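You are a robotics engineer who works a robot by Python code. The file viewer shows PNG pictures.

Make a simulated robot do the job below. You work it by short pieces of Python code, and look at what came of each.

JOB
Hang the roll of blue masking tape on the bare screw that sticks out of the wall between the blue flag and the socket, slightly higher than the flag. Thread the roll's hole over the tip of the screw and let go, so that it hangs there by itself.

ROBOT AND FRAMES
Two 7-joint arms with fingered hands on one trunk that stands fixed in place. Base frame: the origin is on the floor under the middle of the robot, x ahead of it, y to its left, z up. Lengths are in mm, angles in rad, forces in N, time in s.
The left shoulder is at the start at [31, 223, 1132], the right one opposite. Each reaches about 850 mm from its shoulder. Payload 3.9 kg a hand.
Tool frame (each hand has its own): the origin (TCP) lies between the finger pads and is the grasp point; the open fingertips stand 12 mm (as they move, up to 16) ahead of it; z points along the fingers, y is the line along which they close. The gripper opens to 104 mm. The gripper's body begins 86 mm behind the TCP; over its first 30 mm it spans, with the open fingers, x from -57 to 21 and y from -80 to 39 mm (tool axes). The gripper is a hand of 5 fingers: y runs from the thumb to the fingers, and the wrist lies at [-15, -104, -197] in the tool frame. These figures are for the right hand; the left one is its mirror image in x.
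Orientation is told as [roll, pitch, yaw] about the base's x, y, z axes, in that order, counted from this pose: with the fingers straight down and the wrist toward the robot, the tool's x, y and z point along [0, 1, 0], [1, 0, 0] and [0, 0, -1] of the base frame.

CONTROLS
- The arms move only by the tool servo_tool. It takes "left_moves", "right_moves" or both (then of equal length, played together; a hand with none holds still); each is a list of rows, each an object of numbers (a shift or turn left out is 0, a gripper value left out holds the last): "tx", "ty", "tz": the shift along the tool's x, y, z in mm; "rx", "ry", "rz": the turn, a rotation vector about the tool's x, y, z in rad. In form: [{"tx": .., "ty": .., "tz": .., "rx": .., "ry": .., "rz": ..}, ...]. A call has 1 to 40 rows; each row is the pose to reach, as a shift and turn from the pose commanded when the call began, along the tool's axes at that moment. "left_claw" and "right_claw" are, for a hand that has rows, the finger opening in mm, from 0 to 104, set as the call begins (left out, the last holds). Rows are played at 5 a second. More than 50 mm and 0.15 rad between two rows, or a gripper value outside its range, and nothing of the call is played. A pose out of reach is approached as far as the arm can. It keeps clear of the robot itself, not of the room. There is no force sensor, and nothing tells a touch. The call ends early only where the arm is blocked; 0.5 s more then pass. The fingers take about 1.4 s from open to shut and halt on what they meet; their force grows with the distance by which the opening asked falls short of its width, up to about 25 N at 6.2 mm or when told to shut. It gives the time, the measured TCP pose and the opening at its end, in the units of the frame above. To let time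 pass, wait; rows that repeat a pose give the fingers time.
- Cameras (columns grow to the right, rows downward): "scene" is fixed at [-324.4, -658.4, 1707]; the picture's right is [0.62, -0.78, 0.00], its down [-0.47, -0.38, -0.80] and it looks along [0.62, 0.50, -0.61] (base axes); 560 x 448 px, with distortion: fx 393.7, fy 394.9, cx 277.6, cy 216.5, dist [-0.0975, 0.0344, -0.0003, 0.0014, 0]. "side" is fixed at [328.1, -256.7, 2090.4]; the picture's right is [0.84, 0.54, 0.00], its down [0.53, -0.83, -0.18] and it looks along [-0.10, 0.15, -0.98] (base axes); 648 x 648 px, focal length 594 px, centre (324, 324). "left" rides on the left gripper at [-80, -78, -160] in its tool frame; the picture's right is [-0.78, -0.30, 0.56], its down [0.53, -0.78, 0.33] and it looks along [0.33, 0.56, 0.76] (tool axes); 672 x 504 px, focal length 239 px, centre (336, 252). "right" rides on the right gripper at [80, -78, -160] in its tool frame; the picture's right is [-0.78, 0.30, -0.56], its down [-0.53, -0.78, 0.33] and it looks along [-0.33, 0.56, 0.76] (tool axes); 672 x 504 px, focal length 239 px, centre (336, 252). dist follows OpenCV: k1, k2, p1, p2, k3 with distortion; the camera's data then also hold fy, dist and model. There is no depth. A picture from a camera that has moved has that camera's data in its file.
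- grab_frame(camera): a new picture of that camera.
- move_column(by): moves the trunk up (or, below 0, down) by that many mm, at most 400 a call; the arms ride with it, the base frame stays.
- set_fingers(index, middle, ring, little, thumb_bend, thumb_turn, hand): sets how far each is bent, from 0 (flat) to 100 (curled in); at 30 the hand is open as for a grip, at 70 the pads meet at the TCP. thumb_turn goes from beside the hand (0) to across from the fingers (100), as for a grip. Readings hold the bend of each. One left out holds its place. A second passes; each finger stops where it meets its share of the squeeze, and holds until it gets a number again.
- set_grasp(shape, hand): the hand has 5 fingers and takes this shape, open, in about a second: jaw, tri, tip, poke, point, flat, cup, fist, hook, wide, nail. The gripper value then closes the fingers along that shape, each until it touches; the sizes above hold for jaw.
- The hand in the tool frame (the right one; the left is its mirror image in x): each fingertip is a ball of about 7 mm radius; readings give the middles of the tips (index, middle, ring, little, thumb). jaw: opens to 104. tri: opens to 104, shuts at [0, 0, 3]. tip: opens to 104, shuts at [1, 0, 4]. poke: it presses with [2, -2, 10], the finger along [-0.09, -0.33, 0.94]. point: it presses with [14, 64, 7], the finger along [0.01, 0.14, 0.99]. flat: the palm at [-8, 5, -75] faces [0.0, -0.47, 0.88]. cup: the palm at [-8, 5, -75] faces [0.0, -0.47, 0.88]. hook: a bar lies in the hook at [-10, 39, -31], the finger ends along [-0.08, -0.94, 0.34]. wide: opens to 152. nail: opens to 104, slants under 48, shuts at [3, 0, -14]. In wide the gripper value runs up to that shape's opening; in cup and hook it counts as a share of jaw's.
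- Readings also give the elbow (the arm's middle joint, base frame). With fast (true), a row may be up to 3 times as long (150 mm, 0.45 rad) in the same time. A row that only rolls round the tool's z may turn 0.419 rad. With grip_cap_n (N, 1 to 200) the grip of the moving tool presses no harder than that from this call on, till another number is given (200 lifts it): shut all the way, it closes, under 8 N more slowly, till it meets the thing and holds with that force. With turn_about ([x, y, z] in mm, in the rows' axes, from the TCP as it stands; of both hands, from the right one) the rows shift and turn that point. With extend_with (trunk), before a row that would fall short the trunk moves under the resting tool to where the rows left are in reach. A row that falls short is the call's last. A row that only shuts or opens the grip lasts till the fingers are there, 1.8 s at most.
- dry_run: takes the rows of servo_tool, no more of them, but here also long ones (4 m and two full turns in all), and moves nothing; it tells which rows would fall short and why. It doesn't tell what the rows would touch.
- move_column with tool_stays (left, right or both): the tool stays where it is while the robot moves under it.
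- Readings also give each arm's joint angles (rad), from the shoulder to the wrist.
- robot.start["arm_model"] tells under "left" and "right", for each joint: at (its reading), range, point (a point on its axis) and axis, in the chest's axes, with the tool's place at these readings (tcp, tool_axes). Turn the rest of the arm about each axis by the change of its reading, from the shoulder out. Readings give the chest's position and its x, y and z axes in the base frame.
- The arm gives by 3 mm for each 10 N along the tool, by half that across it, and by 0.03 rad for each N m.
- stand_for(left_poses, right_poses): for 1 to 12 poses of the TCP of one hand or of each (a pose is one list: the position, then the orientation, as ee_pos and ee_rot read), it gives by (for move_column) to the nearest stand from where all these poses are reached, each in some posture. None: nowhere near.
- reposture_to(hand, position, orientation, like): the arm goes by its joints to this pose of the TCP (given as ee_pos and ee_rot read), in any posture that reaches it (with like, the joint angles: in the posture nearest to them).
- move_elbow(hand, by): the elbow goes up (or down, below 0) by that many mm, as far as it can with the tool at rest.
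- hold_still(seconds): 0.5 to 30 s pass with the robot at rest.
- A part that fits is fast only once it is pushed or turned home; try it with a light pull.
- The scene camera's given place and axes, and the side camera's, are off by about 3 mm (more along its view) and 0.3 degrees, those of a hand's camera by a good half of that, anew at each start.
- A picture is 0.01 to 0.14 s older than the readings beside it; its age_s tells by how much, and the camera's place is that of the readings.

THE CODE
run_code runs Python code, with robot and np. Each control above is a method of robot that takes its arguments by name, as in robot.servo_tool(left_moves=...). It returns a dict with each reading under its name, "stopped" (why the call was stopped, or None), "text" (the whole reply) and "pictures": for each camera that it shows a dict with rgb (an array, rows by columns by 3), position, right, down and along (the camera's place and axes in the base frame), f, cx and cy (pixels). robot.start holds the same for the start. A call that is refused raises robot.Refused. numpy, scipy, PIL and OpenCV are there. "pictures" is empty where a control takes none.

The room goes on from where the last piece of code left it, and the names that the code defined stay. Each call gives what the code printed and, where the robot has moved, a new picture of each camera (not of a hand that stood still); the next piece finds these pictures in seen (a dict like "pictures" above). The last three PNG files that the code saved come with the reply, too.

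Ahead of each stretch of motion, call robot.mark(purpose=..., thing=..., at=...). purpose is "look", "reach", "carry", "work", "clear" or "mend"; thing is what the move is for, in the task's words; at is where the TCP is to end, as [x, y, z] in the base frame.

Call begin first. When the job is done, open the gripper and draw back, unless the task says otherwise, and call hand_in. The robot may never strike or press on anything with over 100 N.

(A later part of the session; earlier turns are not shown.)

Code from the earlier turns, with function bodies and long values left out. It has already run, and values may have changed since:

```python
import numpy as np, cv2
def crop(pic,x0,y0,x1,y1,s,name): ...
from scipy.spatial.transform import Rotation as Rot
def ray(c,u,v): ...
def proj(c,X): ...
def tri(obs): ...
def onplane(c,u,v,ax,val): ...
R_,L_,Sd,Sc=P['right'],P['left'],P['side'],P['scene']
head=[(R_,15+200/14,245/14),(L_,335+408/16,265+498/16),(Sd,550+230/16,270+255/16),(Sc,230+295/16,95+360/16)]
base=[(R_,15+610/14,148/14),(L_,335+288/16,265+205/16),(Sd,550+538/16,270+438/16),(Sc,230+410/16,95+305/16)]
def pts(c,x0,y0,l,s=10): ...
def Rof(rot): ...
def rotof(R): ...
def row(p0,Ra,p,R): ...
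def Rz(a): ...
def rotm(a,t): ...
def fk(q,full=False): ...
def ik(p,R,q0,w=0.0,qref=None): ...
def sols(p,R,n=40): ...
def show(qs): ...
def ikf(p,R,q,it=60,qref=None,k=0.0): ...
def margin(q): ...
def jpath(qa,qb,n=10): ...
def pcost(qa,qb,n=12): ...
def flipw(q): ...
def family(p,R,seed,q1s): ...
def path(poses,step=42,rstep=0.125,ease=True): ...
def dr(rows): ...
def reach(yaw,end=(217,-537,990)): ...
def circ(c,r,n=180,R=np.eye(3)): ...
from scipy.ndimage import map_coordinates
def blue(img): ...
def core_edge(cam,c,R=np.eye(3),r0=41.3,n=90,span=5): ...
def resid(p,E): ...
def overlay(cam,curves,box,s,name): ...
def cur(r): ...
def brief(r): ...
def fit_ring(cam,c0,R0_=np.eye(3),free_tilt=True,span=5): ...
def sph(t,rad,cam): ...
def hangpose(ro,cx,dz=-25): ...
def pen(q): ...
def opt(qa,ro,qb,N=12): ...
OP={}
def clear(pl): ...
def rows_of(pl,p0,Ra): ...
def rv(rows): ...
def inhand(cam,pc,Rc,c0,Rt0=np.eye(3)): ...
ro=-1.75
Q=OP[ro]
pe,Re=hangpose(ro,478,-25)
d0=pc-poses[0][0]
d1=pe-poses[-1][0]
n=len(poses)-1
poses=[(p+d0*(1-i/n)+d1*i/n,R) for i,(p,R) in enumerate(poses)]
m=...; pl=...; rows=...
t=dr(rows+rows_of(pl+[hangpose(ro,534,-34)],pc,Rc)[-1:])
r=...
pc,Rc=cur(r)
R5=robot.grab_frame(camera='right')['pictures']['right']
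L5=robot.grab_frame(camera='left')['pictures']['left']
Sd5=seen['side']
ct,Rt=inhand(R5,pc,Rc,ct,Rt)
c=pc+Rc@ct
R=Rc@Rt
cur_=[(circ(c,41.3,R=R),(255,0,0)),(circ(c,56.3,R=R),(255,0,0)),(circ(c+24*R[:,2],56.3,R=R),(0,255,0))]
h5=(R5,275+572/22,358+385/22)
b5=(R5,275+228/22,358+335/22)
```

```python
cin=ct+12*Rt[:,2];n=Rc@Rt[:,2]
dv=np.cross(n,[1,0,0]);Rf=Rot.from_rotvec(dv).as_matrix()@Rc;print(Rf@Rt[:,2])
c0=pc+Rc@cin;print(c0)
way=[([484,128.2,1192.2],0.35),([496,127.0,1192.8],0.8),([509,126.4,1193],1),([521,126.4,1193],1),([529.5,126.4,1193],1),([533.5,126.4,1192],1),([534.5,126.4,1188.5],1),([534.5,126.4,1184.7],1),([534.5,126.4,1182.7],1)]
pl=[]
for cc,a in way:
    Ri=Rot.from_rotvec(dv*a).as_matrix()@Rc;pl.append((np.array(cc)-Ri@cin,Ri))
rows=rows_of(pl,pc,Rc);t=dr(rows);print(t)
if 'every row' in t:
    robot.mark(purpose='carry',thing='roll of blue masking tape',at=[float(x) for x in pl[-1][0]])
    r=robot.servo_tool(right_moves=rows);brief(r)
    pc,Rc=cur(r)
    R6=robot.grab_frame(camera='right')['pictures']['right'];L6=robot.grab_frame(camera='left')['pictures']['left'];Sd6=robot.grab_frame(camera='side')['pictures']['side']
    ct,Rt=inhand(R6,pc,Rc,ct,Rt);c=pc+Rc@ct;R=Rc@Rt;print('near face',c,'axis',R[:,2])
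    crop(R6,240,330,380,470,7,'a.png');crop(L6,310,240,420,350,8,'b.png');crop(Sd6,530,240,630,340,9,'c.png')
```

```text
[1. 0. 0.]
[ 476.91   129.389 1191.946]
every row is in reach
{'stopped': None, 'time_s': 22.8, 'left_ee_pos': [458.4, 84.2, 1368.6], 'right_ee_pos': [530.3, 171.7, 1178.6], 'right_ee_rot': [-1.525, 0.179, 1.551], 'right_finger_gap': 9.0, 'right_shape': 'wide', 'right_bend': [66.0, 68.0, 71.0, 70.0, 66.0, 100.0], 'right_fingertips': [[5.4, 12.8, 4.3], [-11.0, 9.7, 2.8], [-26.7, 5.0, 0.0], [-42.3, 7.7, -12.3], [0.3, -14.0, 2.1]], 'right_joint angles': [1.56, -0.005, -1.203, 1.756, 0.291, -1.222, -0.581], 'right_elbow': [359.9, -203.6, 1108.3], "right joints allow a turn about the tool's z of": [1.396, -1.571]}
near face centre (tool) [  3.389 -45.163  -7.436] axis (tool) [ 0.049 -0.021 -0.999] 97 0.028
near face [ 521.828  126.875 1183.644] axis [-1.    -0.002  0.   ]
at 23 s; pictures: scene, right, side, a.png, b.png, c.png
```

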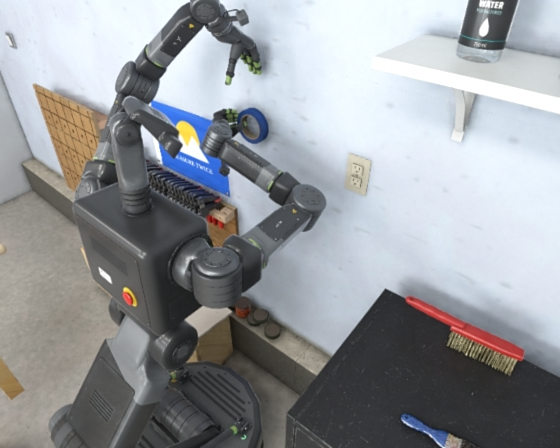

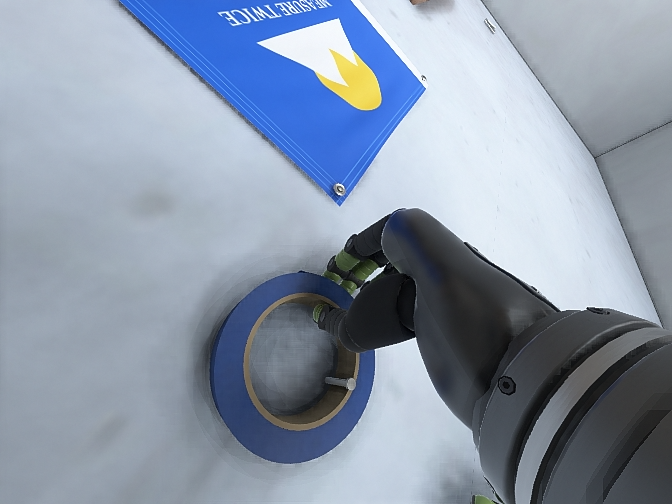

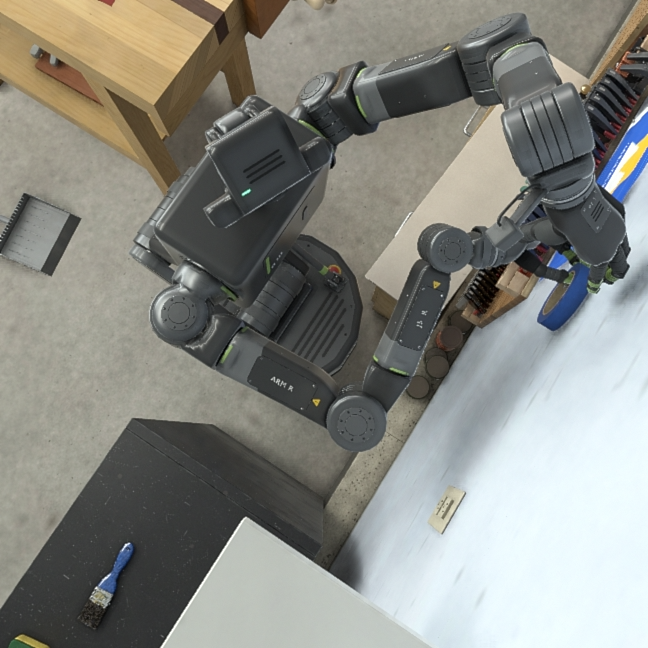

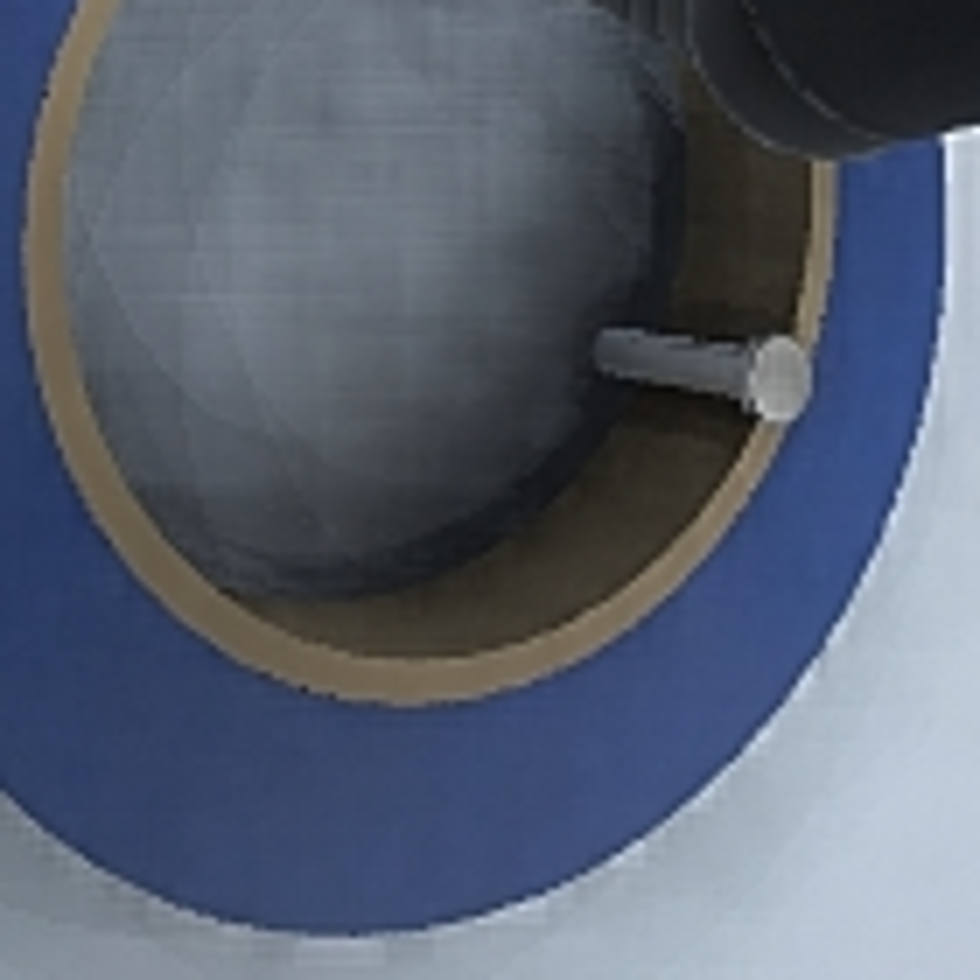

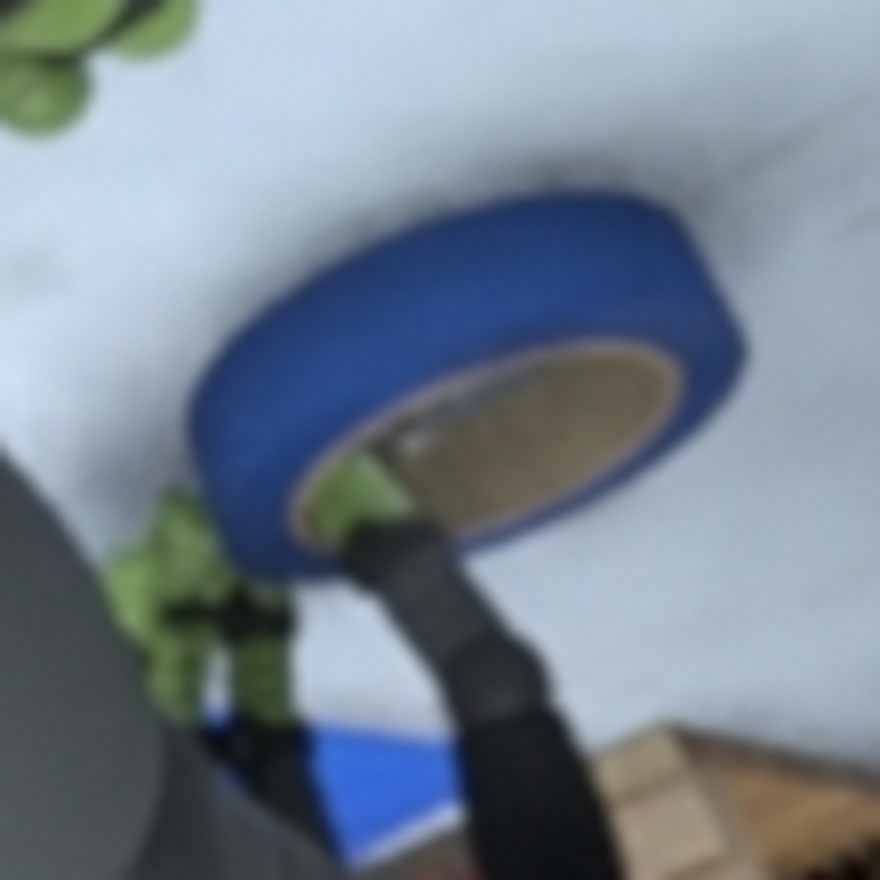

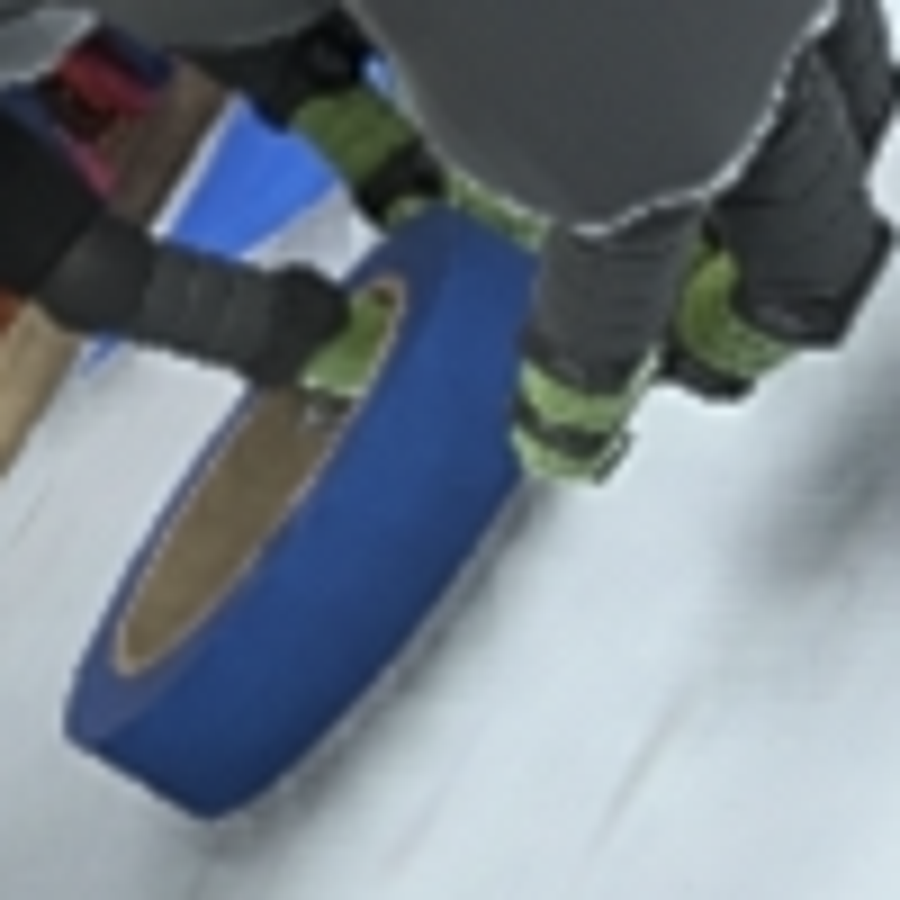

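```python
h6=(R6,240+778/7,330+378/7);b6=(R6,240+608/7,330+349/7)
H=tri([h6,h5,head[0],head[2]])[0];print(H,tri([b6,b5,base[0],base[2]])[0])
Hh=onplane(*h6,0,H[0]);print('head rel. to near face centre',Hh-c)
if 32<(Hh-c)[2]<37 and abs((Hh-c)[1])<4 and (Hh-c)[0]<-3:
    robot.mark(purpose='clear',thing='roll of blue masking tape',at=[float(x) for x in pc])
    r=robot.servo_tool(right_moves=[{}],right_claw=54);brief(r)
    pc,Rc=cur(r)
    R7=robot.grab_frame(camera='right')['pictures']['right']
    c7,Rr7,n,e=fit_ring(R7,c,R);print(c7,Rr7[:,2],n,e)
    crop(R7,200,230,400,480,4,'a.png')
```

```text
[ 515.979  125.787 1217.365] [ 548.966  125.895 1217.073]
head rel. to near face centre [-5.849 -0.391 34.395]
{'stopped': None, 'time_s': 24.5, 'left_ee_pos': [458.4, 84.2, 1368.5], 'right_ee_pos': [530.1, 171.9, 1179.0], 'right_ee_rot': [-1.525, 0.179, 1.55], 'right_finger_gap': 53.7, 'right_shape': 'wide', 'right_bend': [49.0, 50.0, 49.0, 49.0, 48.0, 100.0], 'right_fingertips': [[5.4, 33.5, 3.8], [-11.3, 33.0, 4.4], [-27.1, 34.7, 0.2], [-42.6, 36.7, -11.6], [0.3, -34.5, 3.4]], 'right_joint angles': [1.56, -0.005, -1.203, 1.754, 0.293, -1.222, -0.583], 'right_elbow': [359.5, -200.0, 1113.9], "right joints allow a turn about the tool's z of": [1.396, -1.571]}
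[ 522.592  126.513 1182.191] [-1.    -0.006 -0.004] 97 0.02199786628327871
at 25 s; pictures: scene, right, side, a.png
```

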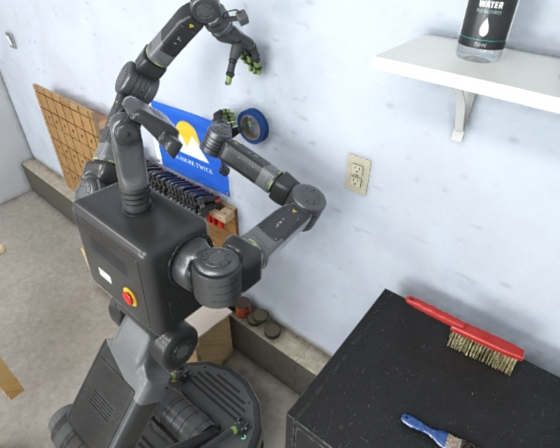

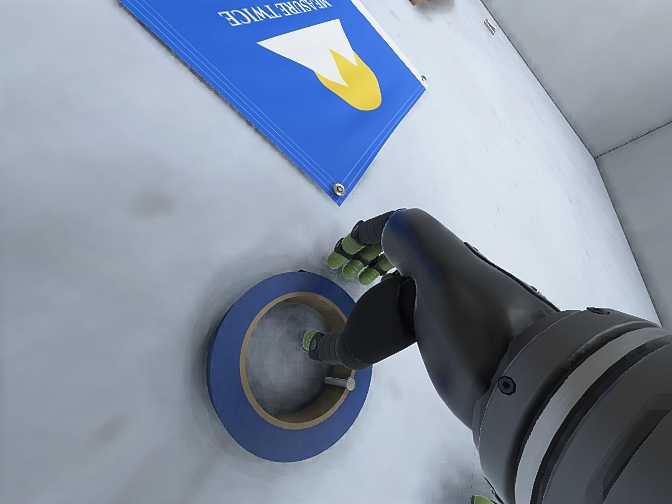

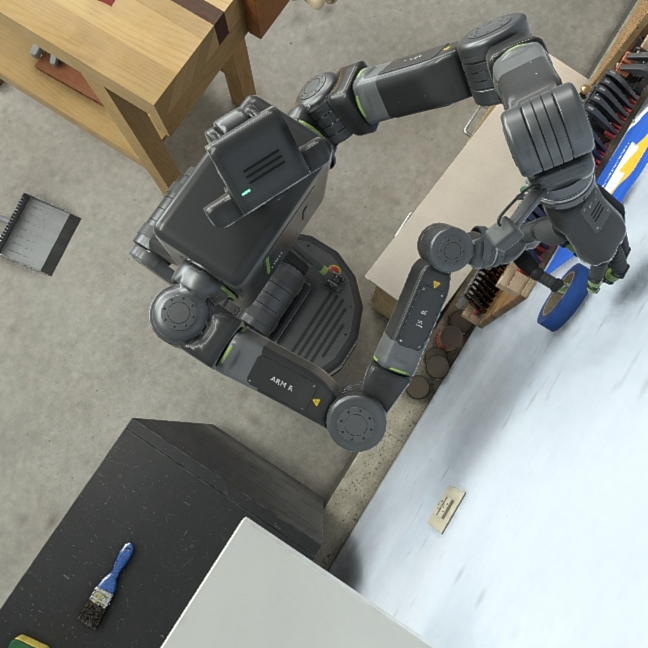

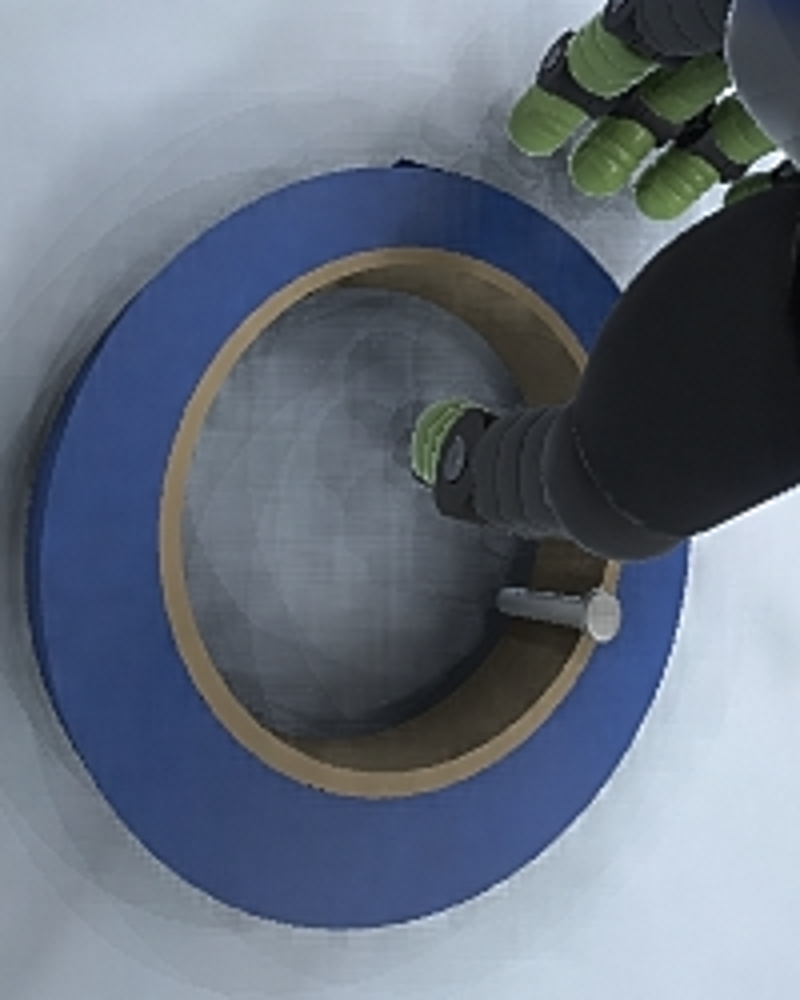

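```python
pl=[(pc+np.array(d,float),Rc) for d in ([-8,0,0],[-26,0,0],[-54,0,-1],[-84,0,-4],[-108,0,-8],[-120,0,-10])]
rows=rows_of(pl,pc,Rc);t=dr(rows);print(t)
if 'every row' in t:
    robot.mark(purpose='clear',thing='roll of blue masking tape',at=[float(x) for x in pl[-1][0]])
    r=robot.servo_tool(right_moves=rows);brief(r)
    R8=robot.grab_frame(camera='right')['pictures']['right']
    c8,Rr8,n,e=fit_ring(R8,c7,Rr7);print(c8,Rr8[:,2],n,e)
    L8=robot.grab_frame(camera='left')['pictures']['left']
    crop(R8,170,260,340,430,5,'a.png');crop(L8,310,240,420,350,8,'b.png')
```

```text
every row is in reach
{'stopped': None, 'time_s': 26.2, 'left_ee_pos': [458.8, 84.4, 1368.2], 'right_ee_pos': [410.4, 173.0, 1169.3], 'right_ee_rot': [-1.525, 0.179, 1.55], 'right_finger_gap': 54.0, 'right_shape': 'wide', 'right_bend': [49.0, 50.0, 49.0, 49.0, 48.0, 100.0], 'right_fingertips': [[5.4, 33.5, 3.8], [-11.9, 34.2, 3.9], [-27.1, 34.7, 0.2], [-42.6, 36.7, -11.6], [0.3, -34.5, 3.4]], 'right_joint angles': [1.735, -0.056, -1.367, 2.061, 0.325, -1.546, -0.253], 'right_elbow': [353.1, -185.0, 1167.5], "right joints allow a turn about the tool's z of": [1.92, -1.396]}
[ 522.068  126.337 1181.817] [-1.    -0.    -0.007] 111 0.048981572588559175
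at 26 s; pictures: scene, right, side, a.png, b.png
```

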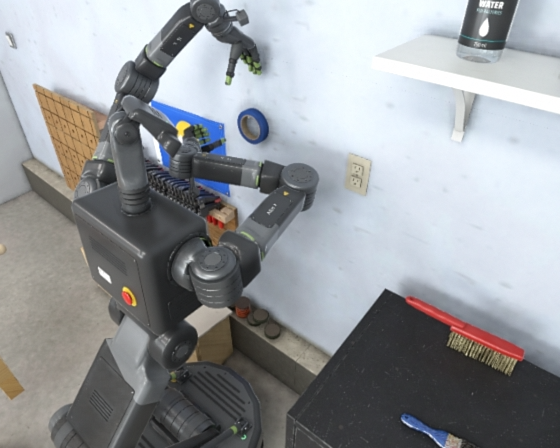

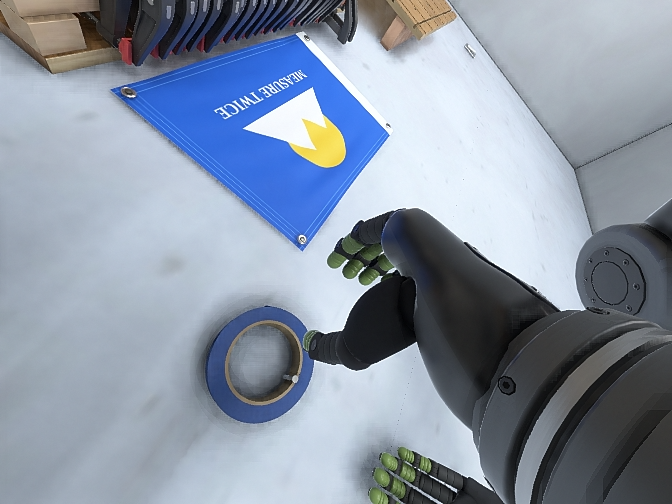

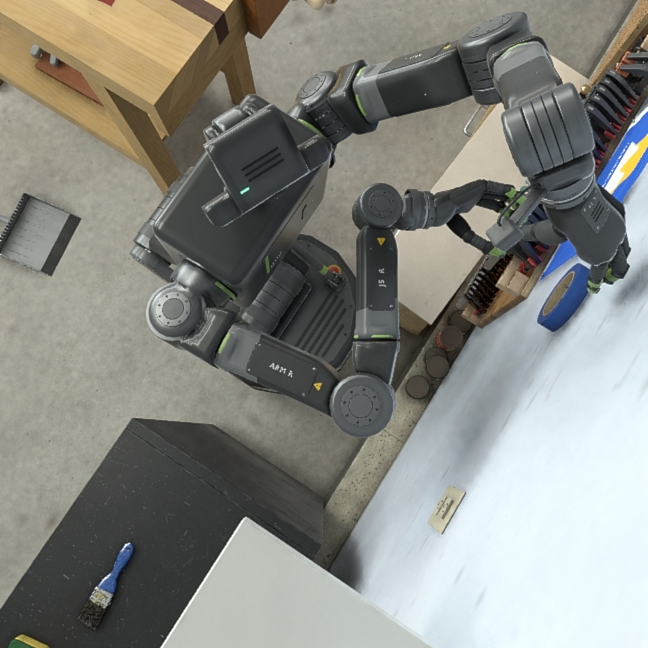

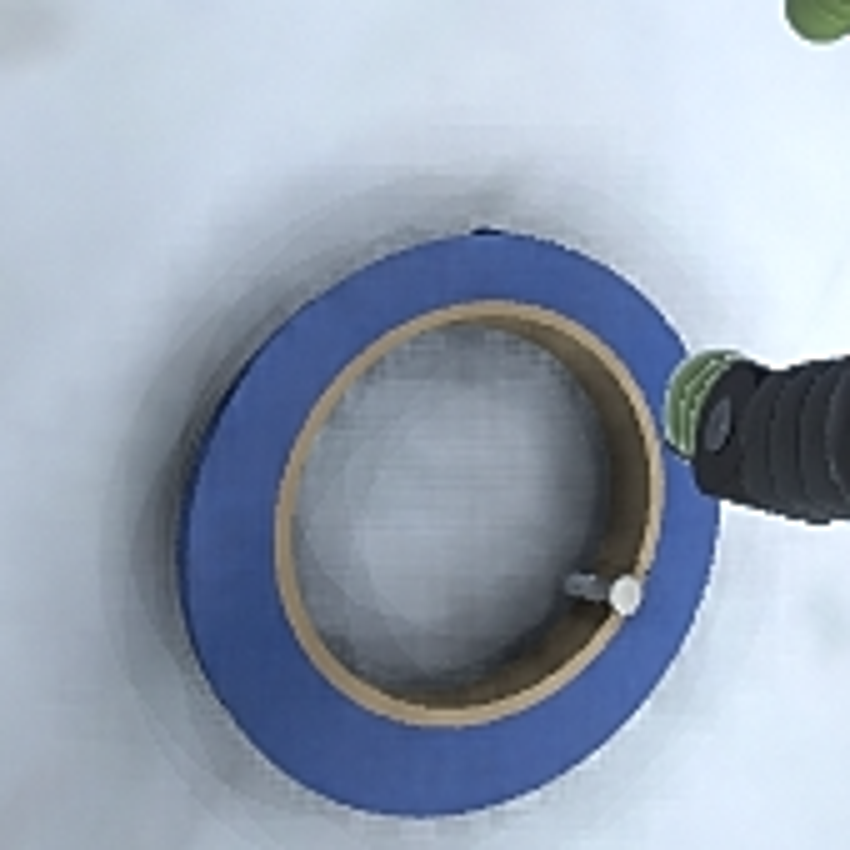

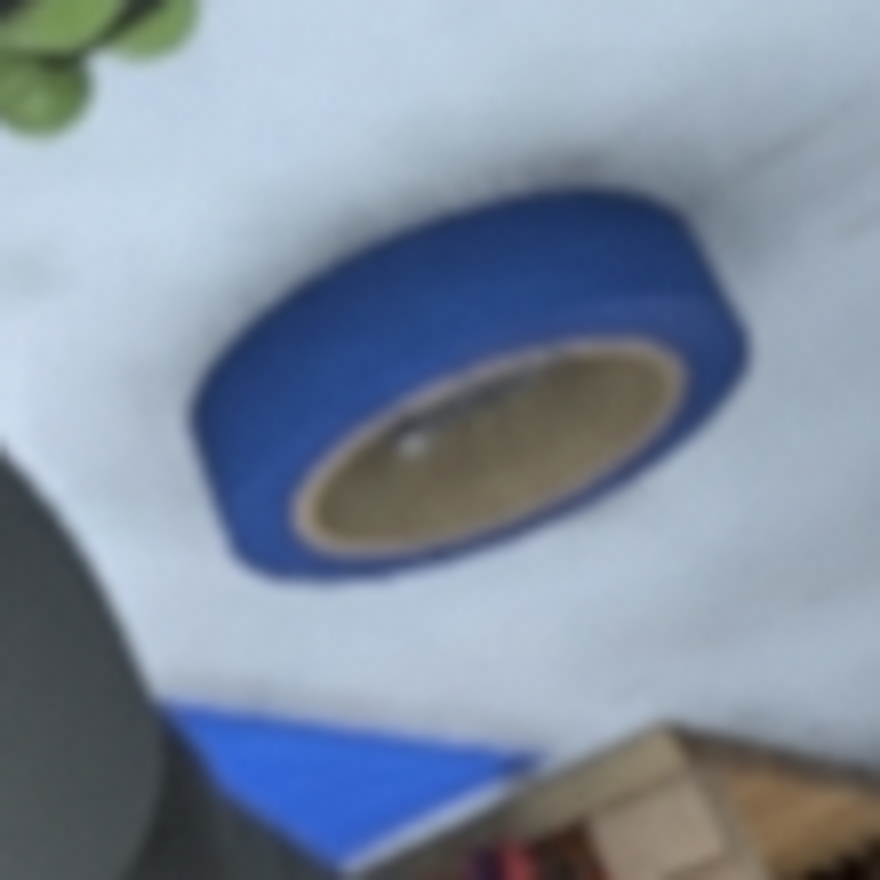

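Request:
hand_in()

```text
Handed in.
```

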